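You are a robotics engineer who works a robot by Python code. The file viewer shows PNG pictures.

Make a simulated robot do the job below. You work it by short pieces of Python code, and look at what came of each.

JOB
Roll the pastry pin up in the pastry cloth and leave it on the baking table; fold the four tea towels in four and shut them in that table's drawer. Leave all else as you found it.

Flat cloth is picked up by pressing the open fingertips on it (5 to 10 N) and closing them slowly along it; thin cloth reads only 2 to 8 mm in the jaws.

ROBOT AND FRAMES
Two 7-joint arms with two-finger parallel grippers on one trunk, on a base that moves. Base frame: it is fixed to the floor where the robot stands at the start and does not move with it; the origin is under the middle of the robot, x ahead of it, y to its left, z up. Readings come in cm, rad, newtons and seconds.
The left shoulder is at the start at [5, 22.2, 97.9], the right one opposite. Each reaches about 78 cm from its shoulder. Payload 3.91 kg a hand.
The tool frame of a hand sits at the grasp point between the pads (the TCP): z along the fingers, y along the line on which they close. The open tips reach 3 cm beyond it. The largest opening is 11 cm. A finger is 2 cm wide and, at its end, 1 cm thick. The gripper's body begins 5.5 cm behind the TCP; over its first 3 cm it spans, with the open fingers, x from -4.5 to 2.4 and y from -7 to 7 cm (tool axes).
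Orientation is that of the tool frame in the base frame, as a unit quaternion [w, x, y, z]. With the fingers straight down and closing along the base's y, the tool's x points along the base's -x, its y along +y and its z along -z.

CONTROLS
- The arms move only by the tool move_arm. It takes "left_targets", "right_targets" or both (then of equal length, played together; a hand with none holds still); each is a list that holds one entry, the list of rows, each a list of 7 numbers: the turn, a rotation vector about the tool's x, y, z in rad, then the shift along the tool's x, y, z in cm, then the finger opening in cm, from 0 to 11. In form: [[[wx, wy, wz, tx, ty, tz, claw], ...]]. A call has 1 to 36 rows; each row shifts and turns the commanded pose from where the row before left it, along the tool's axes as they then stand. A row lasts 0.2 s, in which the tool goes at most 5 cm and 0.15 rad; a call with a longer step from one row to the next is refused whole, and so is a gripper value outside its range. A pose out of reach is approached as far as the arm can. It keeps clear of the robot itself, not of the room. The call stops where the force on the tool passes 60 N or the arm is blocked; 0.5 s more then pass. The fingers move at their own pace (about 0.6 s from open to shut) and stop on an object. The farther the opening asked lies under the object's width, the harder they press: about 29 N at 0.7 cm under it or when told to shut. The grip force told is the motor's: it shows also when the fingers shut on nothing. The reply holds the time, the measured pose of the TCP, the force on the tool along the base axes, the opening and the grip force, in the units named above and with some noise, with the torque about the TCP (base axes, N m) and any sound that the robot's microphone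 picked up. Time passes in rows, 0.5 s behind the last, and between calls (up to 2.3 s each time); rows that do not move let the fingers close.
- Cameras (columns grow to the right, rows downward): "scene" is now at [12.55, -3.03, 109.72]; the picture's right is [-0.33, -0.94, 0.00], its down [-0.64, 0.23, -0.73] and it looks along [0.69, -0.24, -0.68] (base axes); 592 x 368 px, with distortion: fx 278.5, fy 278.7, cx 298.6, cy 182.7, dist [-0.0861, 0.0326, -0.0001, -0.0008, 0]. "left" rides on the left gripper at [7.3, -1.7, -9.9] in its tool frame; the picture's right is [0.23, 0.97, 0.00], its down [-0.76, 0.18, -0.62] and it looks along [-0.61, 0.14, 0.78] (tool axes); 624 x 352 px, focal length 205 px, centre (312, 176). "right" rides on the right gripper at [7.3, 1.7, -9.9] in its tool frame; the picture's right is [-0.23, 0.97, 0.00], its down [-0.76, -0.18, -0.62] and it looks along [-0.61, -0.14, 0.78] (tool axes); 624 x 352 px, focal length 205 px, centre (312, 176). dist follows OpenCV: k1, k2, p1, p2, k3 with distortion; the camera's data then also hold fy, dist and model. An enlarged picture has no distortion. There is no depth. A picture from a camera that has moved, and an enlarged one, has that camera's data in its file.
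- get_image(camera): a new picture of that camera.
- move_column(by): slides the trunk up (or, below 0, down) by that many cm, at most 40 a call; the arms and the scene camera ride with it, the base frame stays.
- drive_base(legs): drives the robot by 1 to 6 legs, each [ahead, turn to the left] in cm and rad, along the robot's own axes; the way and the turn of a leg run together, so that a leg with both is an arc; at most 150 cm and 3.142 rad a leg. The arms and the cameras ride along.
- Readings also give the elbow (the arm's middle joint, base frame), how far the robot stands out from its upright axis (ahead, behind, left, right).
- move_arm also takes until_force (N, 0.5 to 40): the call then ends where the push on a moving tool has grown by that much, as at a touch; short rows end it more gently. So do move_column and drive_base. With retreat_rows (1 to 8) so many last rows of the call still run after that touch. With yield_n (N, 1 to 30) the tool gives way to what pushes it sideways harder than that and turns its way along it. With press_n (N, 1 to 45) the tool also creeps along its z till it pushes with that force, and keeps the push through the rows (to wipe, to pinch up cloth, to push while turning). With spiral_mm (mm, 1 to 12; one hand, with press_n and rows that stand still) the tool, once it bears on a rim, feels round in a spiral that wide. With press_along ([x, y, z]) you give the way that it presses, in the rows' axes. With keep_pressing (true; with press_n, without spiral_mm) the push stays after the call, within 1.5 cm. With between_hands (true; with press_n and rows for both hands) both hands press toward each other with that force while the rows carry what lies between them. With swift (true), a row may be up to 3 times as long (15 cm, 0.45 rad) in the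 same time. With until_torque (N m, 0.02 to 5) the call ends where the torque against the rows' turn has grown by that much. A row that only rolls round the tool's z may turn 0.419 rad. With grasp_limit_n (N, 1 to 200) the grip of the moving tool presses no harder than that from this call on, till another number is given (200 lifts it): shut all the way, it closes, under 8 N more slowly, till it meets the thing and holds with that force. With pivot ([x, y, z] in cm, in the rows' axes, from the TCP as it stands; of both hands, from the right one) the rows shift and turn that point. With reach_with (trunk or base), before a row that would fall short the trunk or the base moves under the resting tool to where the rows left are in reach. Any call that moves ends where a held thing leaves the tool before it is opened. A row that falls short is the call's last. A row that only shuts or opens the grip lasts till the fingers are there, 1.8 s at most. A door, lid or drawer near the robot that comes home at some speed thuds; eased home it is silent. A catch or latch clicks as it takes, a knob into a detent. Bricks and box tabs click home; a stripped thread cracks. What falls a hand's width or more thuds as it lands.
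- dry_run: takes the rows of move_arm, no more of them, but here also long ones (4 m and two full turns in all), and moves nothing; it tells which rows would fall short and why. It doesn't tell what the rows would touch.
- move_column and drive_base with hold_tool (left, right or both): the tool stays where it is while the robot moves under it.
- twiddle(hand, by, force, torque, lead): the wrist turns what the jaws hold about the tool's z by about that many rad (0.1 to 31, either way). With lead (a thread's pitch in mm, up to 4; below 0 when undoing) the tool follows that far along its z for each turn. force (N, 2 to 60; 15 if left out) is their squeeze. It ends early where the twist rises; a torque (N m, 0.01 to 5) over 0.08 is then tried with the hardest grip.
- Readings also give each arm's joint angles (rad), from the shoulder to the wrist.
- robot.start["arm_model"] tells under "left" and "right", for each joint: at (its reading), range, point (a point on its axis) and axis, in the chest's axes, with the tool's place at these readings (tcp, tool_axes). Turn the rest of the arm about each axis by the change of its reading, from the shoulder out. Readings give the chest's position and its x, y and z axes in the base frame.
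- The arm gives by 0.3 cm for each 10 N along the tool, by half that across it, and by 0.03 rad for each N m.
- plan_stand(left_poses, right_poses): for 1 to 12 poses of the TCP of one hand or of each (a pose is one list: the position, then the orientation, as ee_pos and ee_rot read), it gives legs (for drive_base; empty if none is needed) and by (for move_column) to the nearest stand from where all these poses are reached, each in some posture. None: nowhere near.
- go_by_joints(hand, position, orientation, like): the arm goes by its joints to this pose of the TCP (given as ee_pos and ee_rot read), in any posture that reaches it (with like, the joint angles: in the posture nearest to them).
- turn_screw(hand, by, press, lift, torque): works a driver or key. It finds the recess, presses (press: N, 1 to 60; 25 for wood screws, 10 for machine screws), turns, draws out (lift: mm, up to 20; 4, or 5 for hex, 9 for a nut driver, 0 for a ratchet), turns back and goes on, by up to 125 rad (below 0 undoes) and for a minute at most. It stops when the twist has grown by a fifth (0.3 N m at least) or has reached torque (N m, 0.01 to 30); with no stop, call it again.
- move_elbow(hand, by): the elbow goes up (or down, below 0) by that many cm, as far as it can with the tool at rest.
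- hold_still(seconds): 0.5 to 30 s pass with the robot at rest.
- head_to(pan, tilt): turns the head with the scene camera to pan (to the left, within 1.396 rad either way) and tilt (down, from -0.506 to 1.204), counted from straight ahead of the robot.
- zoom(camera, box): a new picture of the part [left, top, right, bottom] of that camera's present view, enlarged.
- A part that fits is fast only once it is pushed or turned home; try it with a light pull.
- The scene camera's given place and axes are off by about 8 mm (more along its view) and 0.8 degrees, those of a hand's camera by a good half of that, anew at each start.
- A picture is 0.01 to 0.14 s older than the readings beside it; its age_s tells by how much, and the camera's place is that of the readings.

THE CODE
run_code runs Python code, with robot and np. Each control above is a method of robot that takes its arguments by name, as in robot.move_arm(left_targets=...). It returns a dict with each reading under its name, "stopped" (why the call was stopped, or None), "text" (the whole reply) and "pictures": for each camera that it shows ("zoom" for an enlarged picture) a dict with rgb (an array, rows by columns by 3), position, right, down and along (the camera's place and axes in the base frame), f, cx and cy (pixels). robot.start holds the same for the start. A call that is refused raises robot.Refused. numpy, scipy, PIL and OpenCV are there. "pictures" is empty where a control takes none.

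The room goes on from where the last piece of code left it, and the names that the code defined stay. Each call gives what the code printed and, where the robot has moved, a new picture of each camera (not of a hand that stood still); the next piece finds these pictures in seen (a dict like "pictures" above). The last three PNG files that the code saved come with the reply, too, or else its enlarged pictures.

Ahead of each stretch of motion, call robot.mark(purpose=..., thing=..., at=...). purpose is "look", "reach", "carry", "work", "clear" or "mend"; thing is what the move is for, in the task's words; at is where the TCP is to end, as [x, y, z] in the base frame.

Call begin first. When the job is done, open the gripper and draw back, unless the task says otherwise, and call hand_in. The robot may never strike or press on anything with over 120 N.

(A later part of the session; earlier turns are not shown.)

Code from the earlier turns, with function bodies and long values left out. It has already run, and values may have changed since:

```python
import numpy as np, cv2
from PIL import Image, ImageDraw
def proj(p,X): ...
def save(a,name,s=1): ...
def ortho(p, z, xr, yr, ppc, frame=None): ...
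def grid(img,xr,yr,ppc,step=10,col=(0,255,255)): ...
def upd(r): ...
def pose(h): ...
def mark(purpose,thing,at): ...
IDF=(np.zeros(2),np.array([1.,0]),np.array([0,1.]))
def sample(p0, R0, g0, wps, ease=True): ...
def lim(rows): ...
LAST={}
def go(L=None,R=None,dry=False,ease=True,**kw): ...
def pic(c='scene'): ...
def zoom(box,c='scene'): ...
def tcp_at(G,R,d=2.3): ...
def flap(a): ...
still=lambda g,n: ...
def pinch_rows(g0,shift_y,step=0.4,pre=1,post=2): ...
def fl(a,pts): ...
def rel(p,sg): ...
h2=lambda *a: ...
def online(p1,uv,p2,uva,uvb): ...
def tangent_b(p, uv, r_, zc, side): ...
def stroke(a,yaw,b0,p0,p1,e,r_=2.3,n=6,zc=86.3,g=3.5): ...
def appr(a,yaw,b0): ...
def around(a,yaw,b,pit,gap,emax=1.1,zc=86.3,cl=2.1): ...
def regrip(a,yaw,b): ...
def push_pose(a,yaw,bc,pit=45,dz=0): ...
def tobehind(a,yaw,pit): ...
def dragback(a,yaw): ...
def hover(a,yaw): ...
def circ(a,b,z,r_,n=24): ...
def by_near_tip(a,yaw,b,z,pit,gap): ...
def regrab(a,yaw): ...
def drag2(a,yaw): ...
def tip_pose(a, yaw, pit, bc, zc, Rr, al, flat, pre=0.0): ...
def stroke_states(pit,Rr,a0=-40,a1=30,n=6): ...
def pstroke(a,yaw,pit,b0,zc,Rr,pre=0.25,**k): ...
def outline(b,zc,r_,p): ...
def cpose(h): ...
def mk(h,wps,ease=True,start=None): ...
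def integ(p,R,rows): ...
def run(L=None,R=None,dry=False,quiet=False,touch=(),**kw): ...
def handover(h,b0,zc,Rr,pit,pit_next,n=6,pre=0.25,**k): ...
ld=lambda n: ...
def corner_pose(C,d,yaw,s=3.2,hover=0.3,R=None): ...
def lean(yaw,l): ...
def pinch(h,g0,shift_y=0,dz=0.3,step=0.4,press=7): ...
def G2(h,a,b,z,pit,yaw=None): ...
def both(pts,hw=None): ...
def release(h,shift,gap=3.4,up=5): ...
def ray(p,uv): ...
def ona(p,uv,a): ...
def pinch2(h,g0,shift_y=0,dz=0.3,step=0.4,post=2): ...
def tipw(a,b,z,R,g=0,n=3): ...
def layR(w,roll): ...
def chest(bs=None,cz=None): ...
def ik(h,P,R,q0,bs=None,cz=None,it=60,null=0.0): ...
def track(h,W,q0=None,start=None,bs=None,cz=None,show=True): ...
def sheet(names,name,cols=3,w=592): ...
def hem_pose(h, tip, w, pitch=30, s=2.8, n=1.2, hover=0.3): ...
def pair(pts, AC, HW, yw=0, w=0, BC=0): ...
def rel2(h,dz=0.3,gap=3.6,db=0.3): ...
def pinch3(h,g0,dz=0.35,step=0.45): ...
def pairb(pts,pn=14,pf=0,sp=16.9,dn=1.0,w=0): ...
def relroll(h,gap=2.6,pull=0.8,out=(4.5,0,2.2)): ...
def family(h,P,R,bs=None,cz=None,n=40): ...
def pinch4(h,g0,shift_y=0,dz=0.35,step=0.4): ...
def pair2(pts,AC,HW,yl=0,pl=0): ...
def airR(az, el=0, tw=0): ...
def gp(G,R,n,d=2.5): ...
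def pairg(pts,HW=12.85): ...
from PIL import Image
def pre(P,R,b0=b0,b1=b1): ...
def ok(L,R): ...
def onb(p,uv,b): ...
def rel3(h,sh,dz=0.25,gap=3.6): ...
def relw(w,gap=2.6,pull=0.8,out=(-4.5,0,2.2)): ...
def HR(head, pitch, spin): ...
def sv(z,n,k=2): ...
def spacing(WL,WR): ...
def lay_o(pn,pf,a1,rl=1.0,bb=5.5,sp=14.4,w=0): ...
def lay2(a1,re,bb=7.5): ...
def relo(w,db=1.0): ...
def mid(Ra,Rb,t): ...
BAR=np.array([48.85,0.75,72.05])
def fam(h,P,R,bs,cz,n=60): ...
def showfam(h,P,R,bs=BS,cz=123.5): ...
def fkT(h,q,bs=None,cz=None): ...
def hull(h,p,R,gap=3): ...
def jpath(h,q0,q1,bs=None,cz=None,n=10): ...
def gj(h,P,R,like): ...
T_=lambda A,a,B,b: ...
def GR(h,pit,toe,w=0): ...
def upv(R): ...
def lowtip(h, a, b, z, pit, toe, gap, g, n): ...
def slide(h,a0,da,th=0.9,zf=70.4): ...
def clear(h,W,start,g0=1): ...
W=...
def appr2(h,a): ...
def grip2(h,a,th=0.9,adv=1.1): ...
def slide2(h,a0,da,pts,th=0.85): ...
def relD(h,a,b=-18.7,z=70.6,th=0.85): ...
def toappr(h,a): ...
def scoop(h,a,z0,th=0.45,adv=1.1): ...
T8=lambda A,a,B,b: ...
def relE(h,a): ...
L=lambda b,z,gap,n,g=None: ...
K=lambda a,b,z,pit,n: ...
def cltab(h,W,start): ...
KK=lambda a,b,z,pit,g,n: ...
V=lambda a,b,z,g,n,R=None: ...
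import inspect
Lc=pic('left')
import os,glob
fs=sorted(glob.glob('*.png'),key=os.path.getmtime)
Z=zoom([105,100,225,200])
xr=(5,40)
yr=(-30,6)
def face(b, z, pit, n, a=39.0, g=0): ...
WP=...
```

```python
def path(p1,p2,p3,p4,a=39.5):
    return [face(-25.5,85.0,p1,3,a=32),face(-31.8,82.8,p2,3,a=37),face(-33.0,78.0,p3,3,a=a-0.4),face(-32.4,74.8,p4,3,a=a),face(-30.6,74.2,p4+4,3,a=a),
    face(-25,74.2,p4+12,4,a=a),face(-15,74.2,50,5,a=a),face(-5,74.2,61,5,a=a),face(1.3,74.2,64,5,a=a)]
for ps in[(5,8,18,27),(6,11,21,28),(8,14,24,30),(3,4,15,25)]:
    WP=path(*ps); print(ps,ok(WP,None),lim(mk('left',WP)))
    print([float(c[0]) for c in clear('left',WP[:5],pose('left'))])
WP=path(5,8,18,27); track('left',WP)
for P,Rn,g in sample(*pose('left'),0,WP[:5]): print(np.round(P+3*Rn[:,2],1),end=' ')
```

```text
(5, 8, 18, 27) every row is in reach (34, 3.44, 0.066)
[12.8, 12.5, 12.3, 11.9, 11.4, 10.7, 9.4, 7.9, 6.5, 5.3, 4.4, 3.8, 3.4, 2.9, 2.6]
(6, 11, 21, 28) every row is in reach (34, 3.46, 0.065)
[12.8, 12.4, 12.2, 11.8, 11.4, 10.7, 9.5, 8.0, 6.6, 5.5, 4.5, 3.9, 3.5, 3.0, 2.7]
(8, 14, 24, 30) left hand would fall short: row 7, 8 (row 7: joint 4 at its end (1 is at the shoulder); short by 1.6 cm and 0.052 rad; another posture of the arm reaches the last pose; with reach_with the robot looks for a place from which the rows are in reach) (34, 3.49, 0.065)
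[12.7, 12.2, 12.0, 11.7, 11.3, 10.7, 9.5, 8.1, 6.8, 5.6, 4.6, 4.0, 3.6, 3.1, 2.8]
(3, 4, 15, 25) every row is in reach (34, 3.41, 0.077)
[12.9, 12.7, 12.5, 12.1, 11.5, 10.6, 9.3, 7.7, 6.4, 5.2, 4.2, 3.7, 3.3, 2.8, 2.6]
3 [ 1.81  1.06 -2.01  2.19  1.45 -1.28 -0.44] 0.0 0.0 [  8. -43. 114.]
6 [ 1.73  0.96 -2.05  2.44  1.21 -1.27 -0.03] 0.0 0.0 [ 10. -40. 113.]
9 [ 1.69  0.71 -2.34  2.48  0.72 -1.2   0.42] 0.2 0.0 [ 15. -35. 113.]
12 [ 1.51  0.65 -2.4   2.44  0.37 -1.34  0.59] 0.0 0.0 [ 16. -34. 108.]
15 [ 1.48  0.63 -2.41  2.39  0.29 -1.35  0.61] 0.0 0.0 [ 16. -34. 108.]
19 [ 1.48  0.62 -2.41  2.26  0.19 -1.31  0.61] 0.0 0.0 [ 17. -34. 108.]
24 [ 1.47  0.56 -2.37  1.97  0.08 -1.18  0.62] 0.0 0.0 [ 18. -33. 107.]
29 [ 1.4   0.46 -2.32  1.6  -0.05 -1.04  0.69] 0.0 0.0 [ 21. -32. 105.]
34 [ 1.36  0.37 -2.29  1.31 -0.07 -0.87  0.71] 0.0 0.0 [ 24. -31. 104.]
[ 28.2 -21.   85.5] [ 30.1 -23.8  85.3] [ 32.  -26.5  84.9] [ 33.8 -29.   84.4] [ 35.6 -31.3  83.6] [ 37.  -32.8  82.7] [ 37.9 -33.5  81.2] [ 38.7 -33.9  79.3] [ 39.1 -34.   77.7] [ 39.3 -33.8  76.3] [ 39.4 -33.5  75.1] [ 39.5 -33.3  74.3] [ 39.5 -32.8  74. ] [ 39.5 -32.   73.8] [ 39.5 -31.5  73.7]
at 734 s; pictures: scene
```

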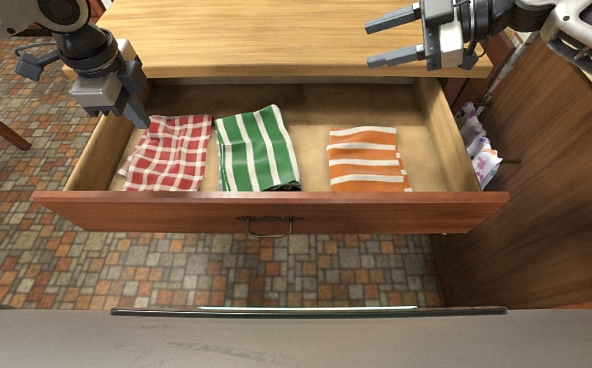

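```python
WP=path(5,8,18,27)
mark('reach','the drawer',WP[3][0])
go(WP[:4],None)
r=LAST['r']
if r['stopped'] is None and np.linalg.norm(pose('left')[0]-WP[3][0])<0.8:
    W2=[face(-30.6,74.2,31,3,a=39.5),face(-25,74.2,39,4,a=39.5),face(-15,74.2,50,5,a=39.5),face(-5,74.2,61,5,a=39.5),face(1.3,74.2,64,5,a=39.5)]
    t=ok(W2,None); print(t)
    if t.startswith('every'):
        mark('work','the drawer',W2[-1][0])
        go(W2,None)
        print(LAST['r']['text'])
```

```text
stopped=None left joints allow a turn about the tool's z of: [3.665, -4.189] | stops so far: 1, the hardest at 64 N
l p=[39.6, -34.6, 77.0] z=[0.0, 0.45, -0.89] y=[-0.0, 0.89, 0.45] gap=0.00 gf=22.6 F=[-2.6, 1.0, 1.2] q=[1.33, 0.74, -2.22, 2.43, 0.35, -1.4, 0.44] el=[14.0, -36.0, 105.0]
r p=[68.0, -12.0, 97.0] z=[-0.88, 0.2, -0.43] y=[0.0, -0.91, -0.42] gap=5.04 gf=0.0 F=[-0.1, -1.4, -0.4] q=[1.06, 0.91, -1.06, 1.6, 2.16, -0.91, -1.5] el=[99.0, -40.0, 103.0]
base=[55.308, -63.511, 0.001] chestz=111.4 t=736.5 out=[56.0, 29.0, 48.0, 52.0]
every row is in reach
stopped=None left joints allow a turn about the tool's z of: [3.84, -4.363] | stops so far: 1, the hardest at 64 N
l p=[39.6, -2.5, 74.7] z=[0.0, 0.9, -0.44] y=[0.0, 0.44, 0.9] gap=0.00 gf=22.8 F=[-2.3, -16.2, 5.8] q=[1.22, 0.45, -2.04, 1.33, -0.14, -0.88, 0.5] el=[21.0, -33.0, 101.0]
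r p=[68.0, -12.1, 97.0] z=[-0.88, 0.2, -0.43] y=[-0.0, -0.91, -0.42] gap=5.04 gf=0.0 F=[0.4, -1.3, -0.4] q=[1.07, 0.91, -1.06, 1.6, 2.15, -0.91, -1.5] el=[99.0, -40.0, 103.0]
base=[55.311, -63.52, 0.001] chestz=111.3 t=741.2 out=[64.0, 29.0, 41.0, 52.0]
time_s: 741.2
left_ee_pos: [74.53, -73.91, 74.73]
left_ee_rot: [0.099, 0.159, 0.833, 0.521]
left_contact_force: [-8.0, -14.3, 5.8]
left_moment: [-0.15, -0.24, -0.26]
left_finger_gap: 0.0
left_gripper_force: 22.8
left_joint angles: [1.218, 0.45, -2.035, 1.328, -0.14, -0.876, 0.504]
left_elbow: [46.4, -95.6, 100.9]
right_ee_pos: [97.45, -93.18, 97.02]
right_ee_rot: [-0.274, 0.844, -0.048, -0.458]
right_contact_force: [-0.1, -1.4, -0.4]
right_moment: [-0.26, 0.0, -0.22]
right_finger_gap: 5.04
right_gripper_force: 0.0
right_joint angles: [1.068, 0.906, -1.059, 1.604, 2.155, -0.909, -1.501]
right_elbow: [116.5, -131.0, 102.6]
left joints allow a turn about the tool's z of: [3.84, -4.363]
trunk travel left (down, up): [-35.5, 12.7]
robot x, y, heading: [66.94, -136.48, 1.2]
stands out: [64.0, 29.0, 41.0, 52.0]
chest position: [66.7, -136.28, 111.3]
chest axes: [[0.3606, 0.9327, 0.0015], [-0.9327, 0.3606, 0.0002], [-0.0004, -0.0014, 1.0]]
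head pan, tilt: [-0.002, 1.019]
stops so far: 1, the hardest at 64 N
at 741 s; pictures: scene, left
```

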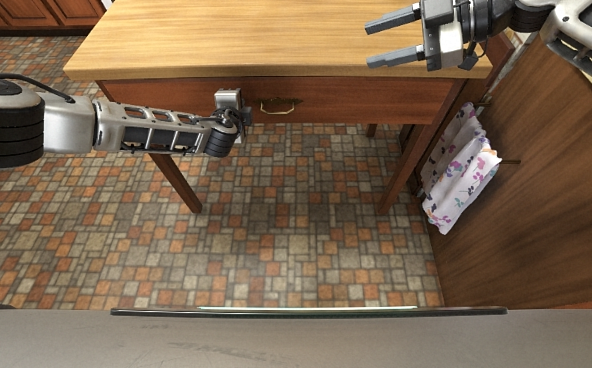

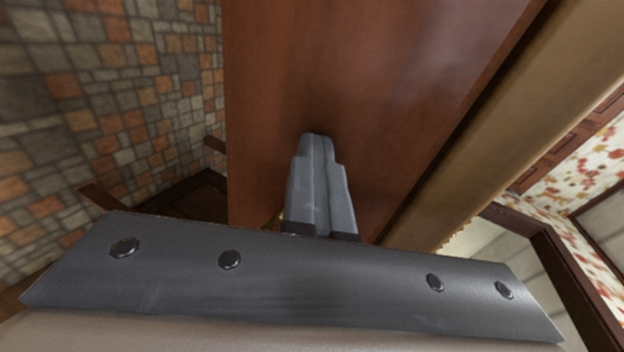

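```python
W3=[face(3.2,74.2,65,5,a=39.5),face(5.2,74.2,65,9,a=39.5)]
print(ok(W3,None),cltab('left',W3,pose('left')))
mark('work','the drawer',face(3.8,74.2,65,1,a=39.5)[0])
go(W3,None,ease=False,until_force=10)
print(LAST['r']['text'][:400])
p,R=pose('left'); print('contact',p+3*R[:,2]+R[:,1])
Z=zoom([60,50,500,150]); sv(Z,'z1',2)
```

```text
every row is in reach [4.6 4.1 3.5 3.  2.6 2.3 2.  1.7 1.4 1.2 1.  0.8 0.7 0.6]
stopped=stopped in row 10 (left hand): the force on the tool changed by as much as was asked; the commanded pose now lies on the row's line, as far along as the tool got left joints allow a turn about the tool's z of: [3.84, -4.363] | heard: thud | stops so far: 1, the hardest at 64 N | stopped in row 10 (left hand): the force on the tool changed by as much as was asked; the commanded pose now lies on the row's line, as far along as the tool got
l p=[39.6, 0.5, 74.5] z=[0.01, 0.91, -0.42] y=[0.0, 0.42, 0.91] gap=0.00 gf=22.8 F=[-1.2, -4.7, 2.9] q=[1.21, 0.39, -2.03, 1.16, -0.14, -0.78, 0.52] el=[23.0, -32.0, 101.0]
r p=[68.0, -12.0, 97.0] z=[-0.88, 0.2, -0.43] y=[0.0, -0.91, -0.42] gap=5.04 gf=0.0 F=[-1.0, -2.6, 0.4] q=[1.07, 0.91, -1.06, 1.6, 2.16, -0.91, -1.5] el=[99.0, -40.0, 103.0]
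base=[55.313, -63.498, 0.001] chestz=111.3 t=743.8 out=[67.0, 29.0, 39.0, 52.0]
time_s: 743.8
left_ee_pos: [75.56, -71.1, 74.47]
left_ee_rot: [0.101, 0.158, 0.828, 0.528]
left_contact_force: [-2.8, -3.9, 2.9]
left_moment: [-0.35, 0.07, -0.24]
left_finger_gap: 0.0
left_gripper_force: 22.8
left_joint angles: [1.21, 0.386, -2.03, 1.164, -0.145, -0.784, 0.525]
left_elbow: [48.4, -95.7, 100.51]
right_ee_pos: [97.48, -93.08, 96.97]
right_ee_rot: [-0.273, 0.844, -0.047, -0.459]
righ
contact [39.59455839  3.66311033 74.11142755]
at 744 s; pictures: scene, left, z1.png
```

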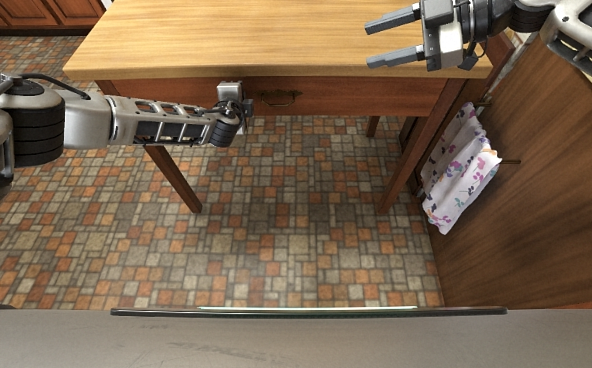

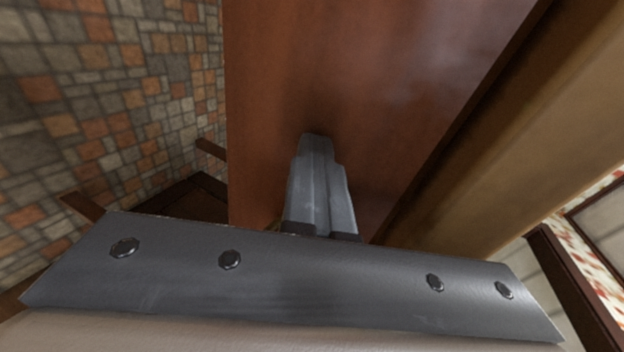

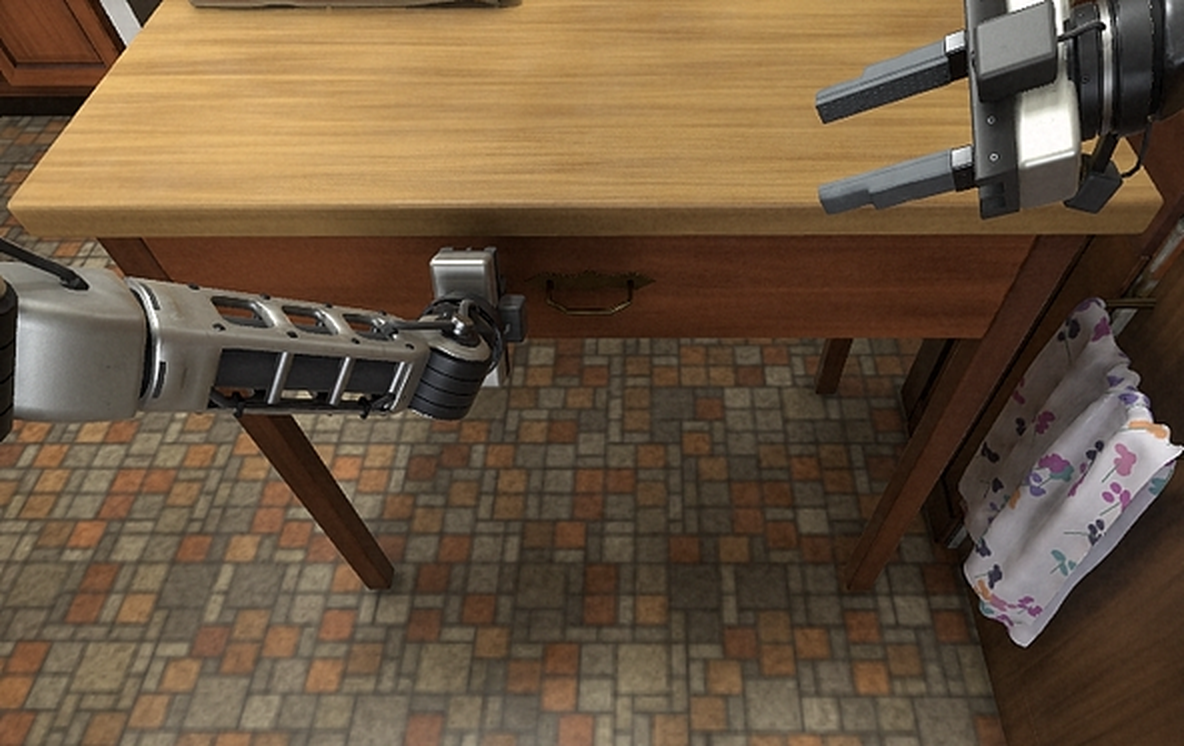

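```python
Z=zoom([245,75,315,120])
print(BAR)
pts=np.array([[46.6,BAR[1],BAR[2]],[51.1,BAR[1],BAR[2]],[48.85,BAR[1]-1,BAR[2]],[44.8,3.8,BAR[2]],[52.85,3.8,BAR[2]]])
im=Image.fromarray(Z['rgb'].astype(np.uint8)).resize((Z['rgb'].shape[1]*2,Z['rgb'].shape[0]*2),Image.LANCZOS); dr=ImageDraw.Draw(im)
for i,P in enumerate(pts):
    u=np.array(proj(Z,P)).ravel()*2; dr.ellipse([u[0]-4,u[1]-4,u[0]+4,u[1]+4],outline='cyan' if i!=2 else 'red',width=2)
im.save('z1.png')
Z2=zoom([400,60,490,130]); sv(Z2,'z2',2)
Z3=zoom([90,0,300,60]); sv(Z3,'z3',2)
```

```text
[48.85  0.75 72.05]
at 744 s; pictures: z1.png, z2.png, z3.png
```

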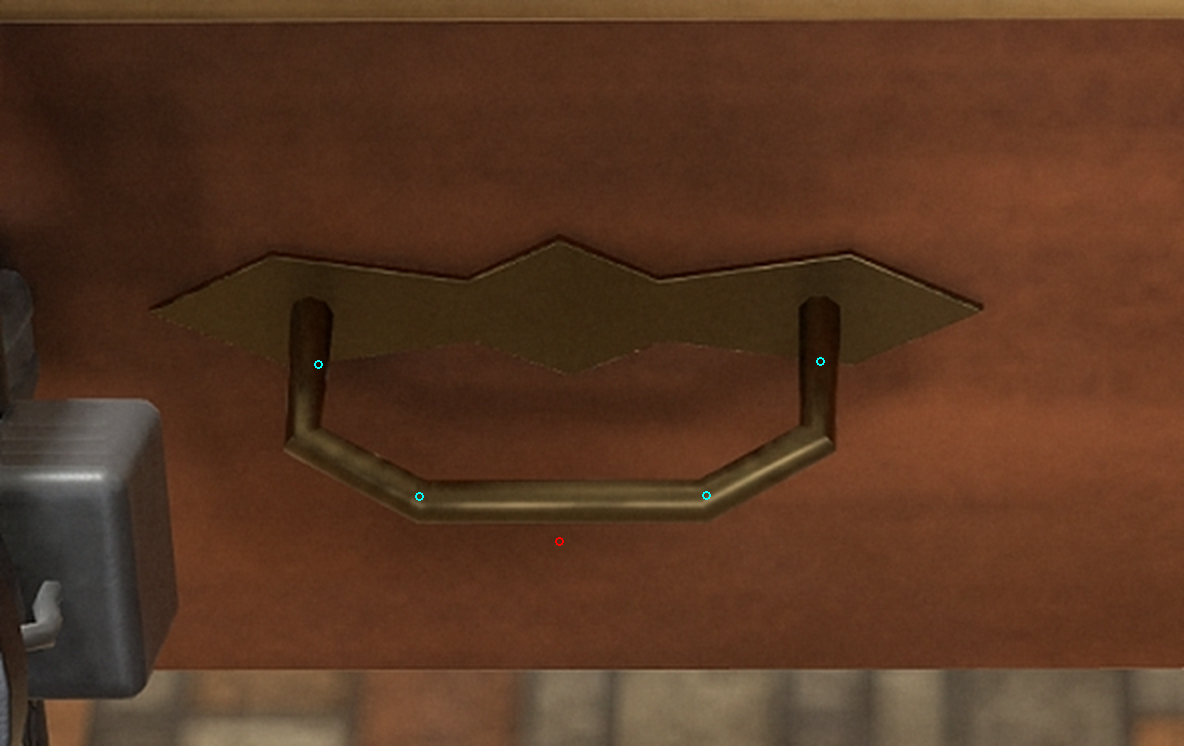

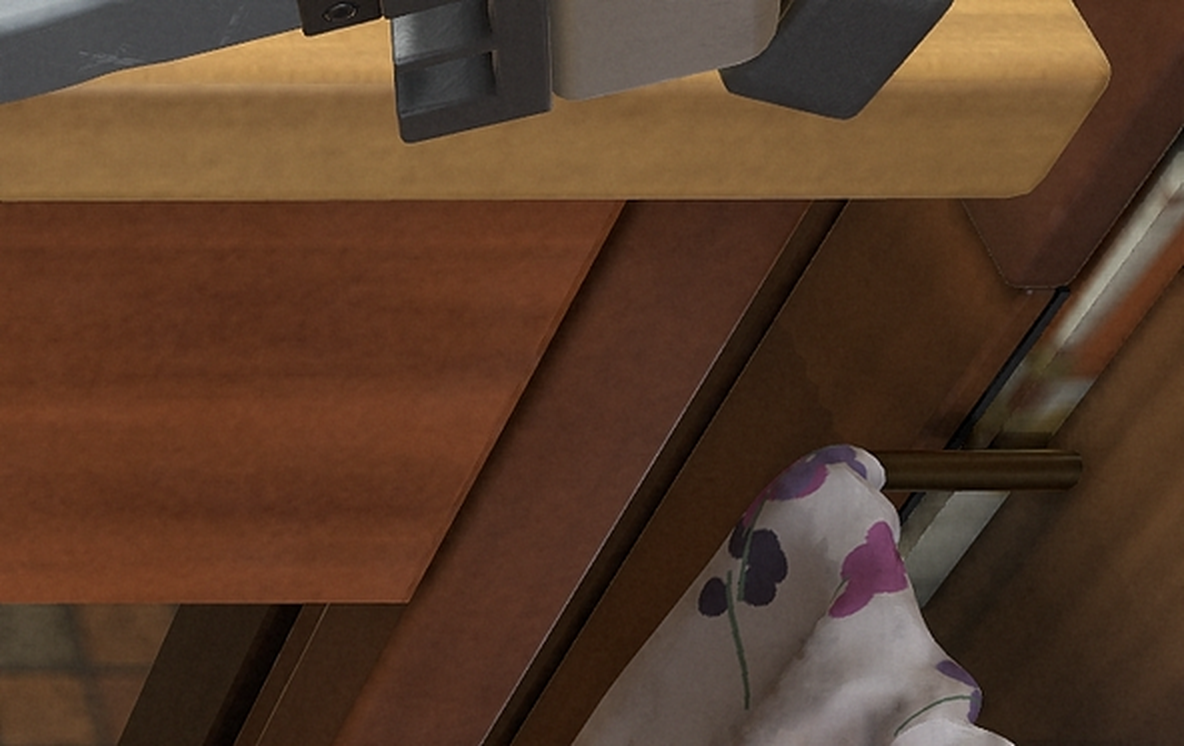

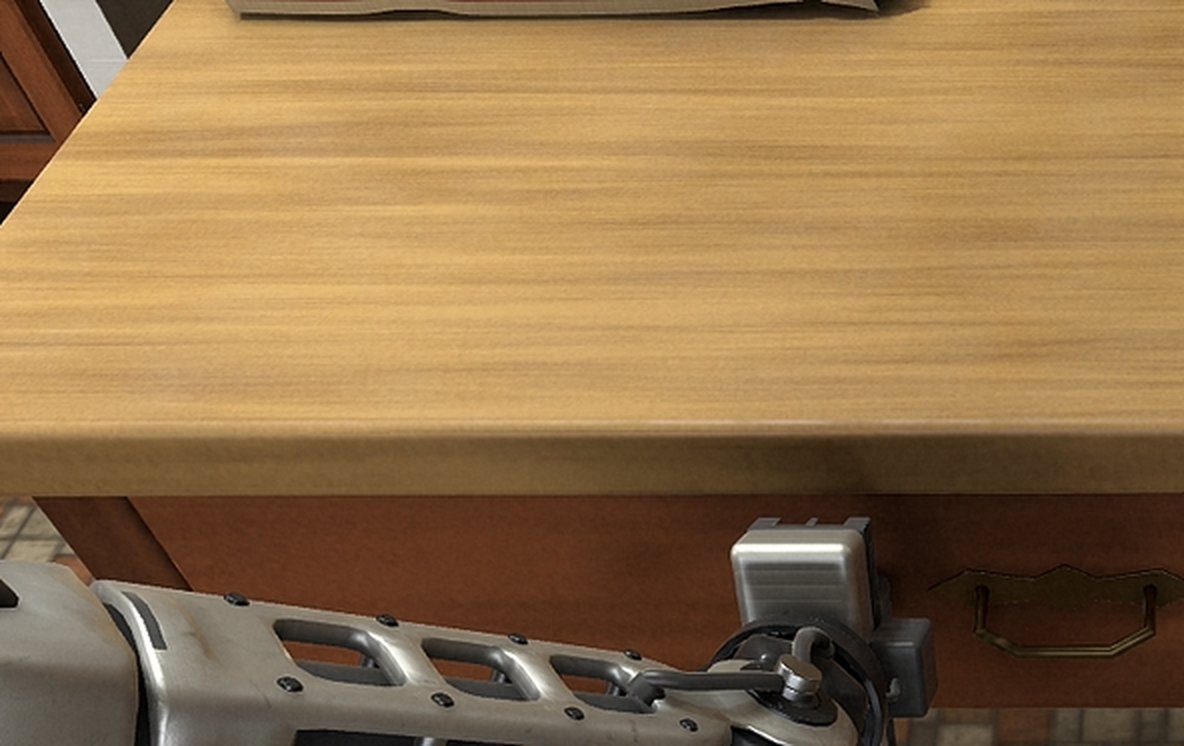

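```python
W4=[face(-1.5,74.6,64,3,a=39.2,g=0),face(-15,77,55,6,a=36,g=8)]
t=ok(W4,None); print(t,cltab('left',W4,pose('left')))
if t.startswith('every'):
    mark('clear','the drawer',W4[-1][0])
    go(W4,None)
    mark('look','the pastry pin in the pastry cloth',pose('left')[0])
    upd(robot.head_to(pan=0.12,tilt=0.72))
    S=pic('scene'); sv(S,'s',2)
    u=np.array([np.ravel(proj(S,np.array(P))) for P in[(-2,28,84),(-2,55,92),(50,28,84),(50,55,92)]]); print(u)
    Z=zoom([u[:,0].min(),u[:,1].min()-5,u[:,0].max(),u[:,1].max()+5]); sv(Z,'z1',2)
```

```text
every row is in reach [ 3.4  5.2  7.1  9.2 11.5 14.  16.2 18.1 19.3]
stopped=None left joints allow a turn about the tool's z of: [3.665, -4.363] | stops so far: 1, the hardest at 64 N
l p=[36.0, -17.9, 78.0] z=[-0.0, 0.82, -0.57] y=[-0.0, 0.57, 0.82] gap=8.01 gf=0.1 F=[-1.4, 0.2, 1.3] q=[1.3, 0.82, -2.13, 2.06, -0.09, -1.2, 0.4] el=[12.0, -38.0, 104.0]
r p=[68.0, -12.0, 97.0] z=[-0.88, 0.2, -0.43] y=[0.0, -0.91, -0.42] gap=5.04 gf=0.0 F=[-1.1, -2.2, 0.7] q=[1.07, 0.91, -1.06, 1.6, 2.16, -0.91, -1.5] el=[99.0, -40.0, 103.0]
base=[55.308, -63.511, 0.001] chestz=111.2 t=745.9 out=[56.0, 29.0, 50.0, 52.0]
[[164.49684111 103.75051792]
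 [192.42209793  54.6296502 ]
 [320.34695122 110.44255901]
 [326.04912158  57.57054407]]
at 747 s; pictures: scene, left, s.png, z1.png
```

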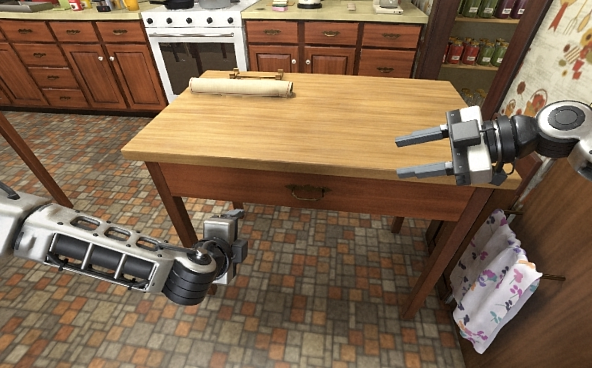

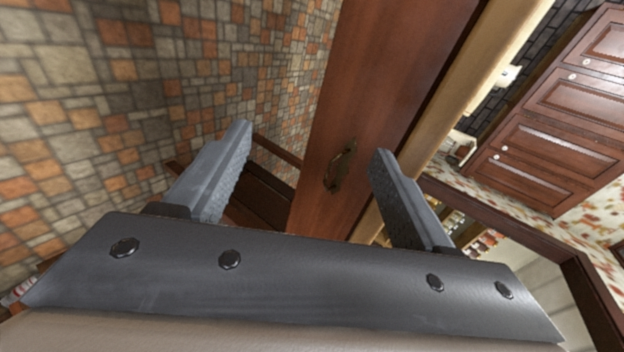

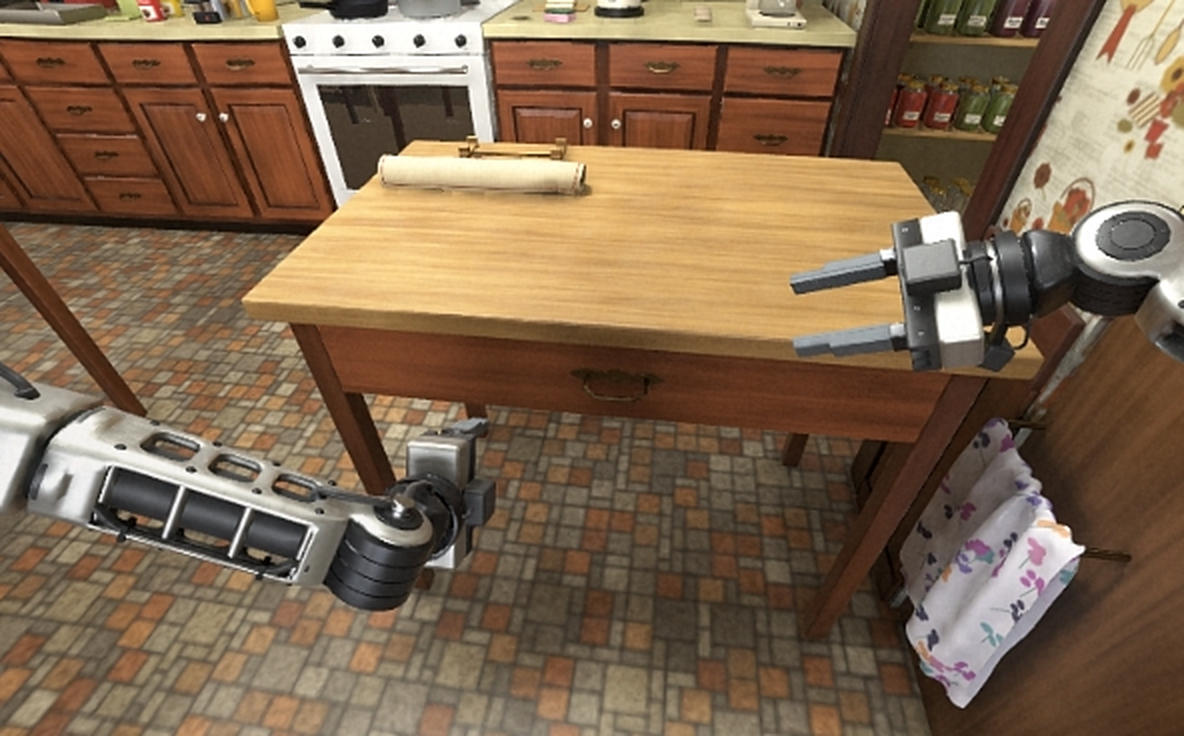

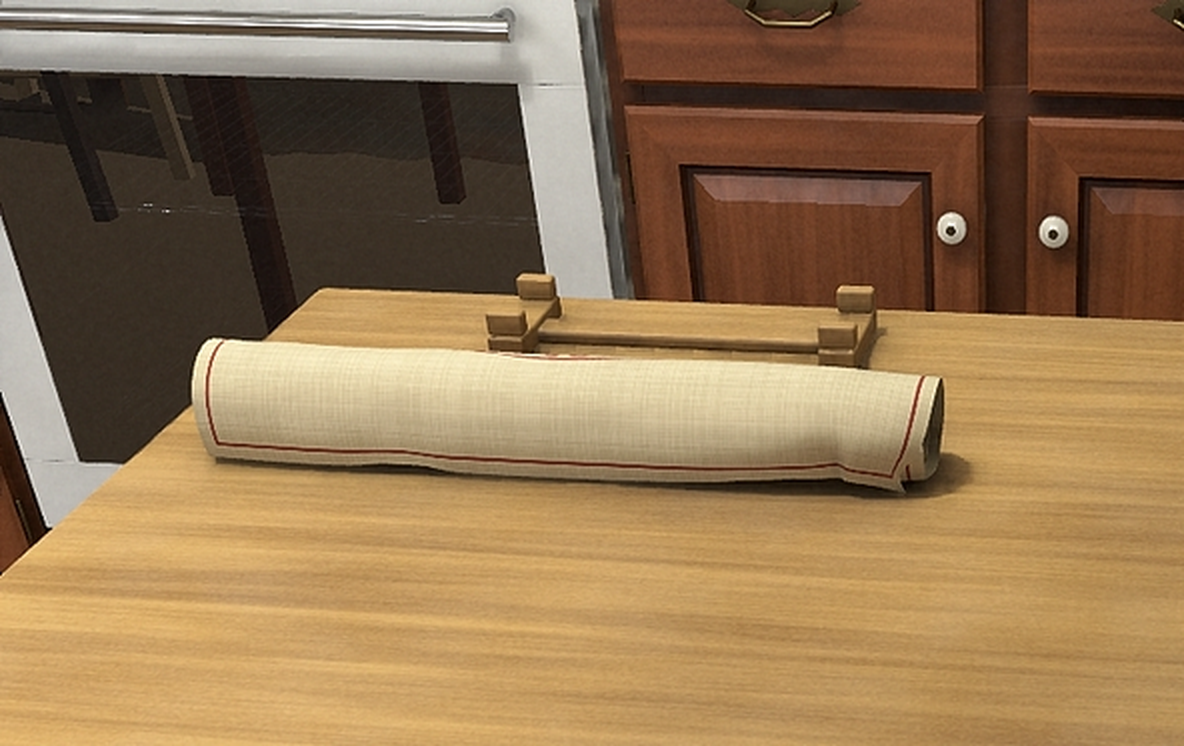

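```python
Z=zoom([275,172,345,215])
im=Image.fromarray(Z['rgb'].astype(np.uint8)).resize((Z['rgb'].shape[1]*2,Z['rgb'].shape[0]*2),Image.LANCZOS); dr=ImageDraw.Draw(im)
for i,P in enumerate(pts[:3]):
    u=np.array(proj(Z,P)).ravel()*2; dr.ellipse([u[0]-4,u[1]-4,u[0]+4,u[1]+4],outline='cyan' if i!=2 else 'red',width=2)
im.save('z1.png')
```

```text
at 747 s; pictures: z1.png
```

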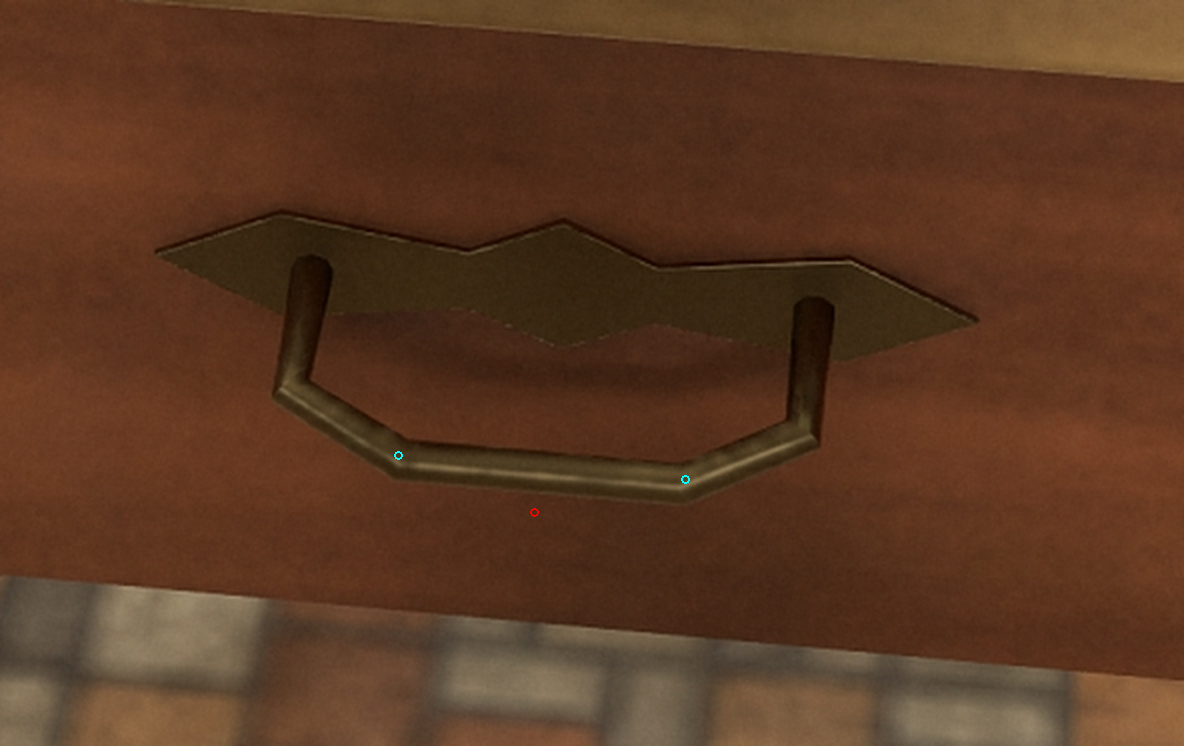

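Request:
hand_in()

```text
Handed in.
```

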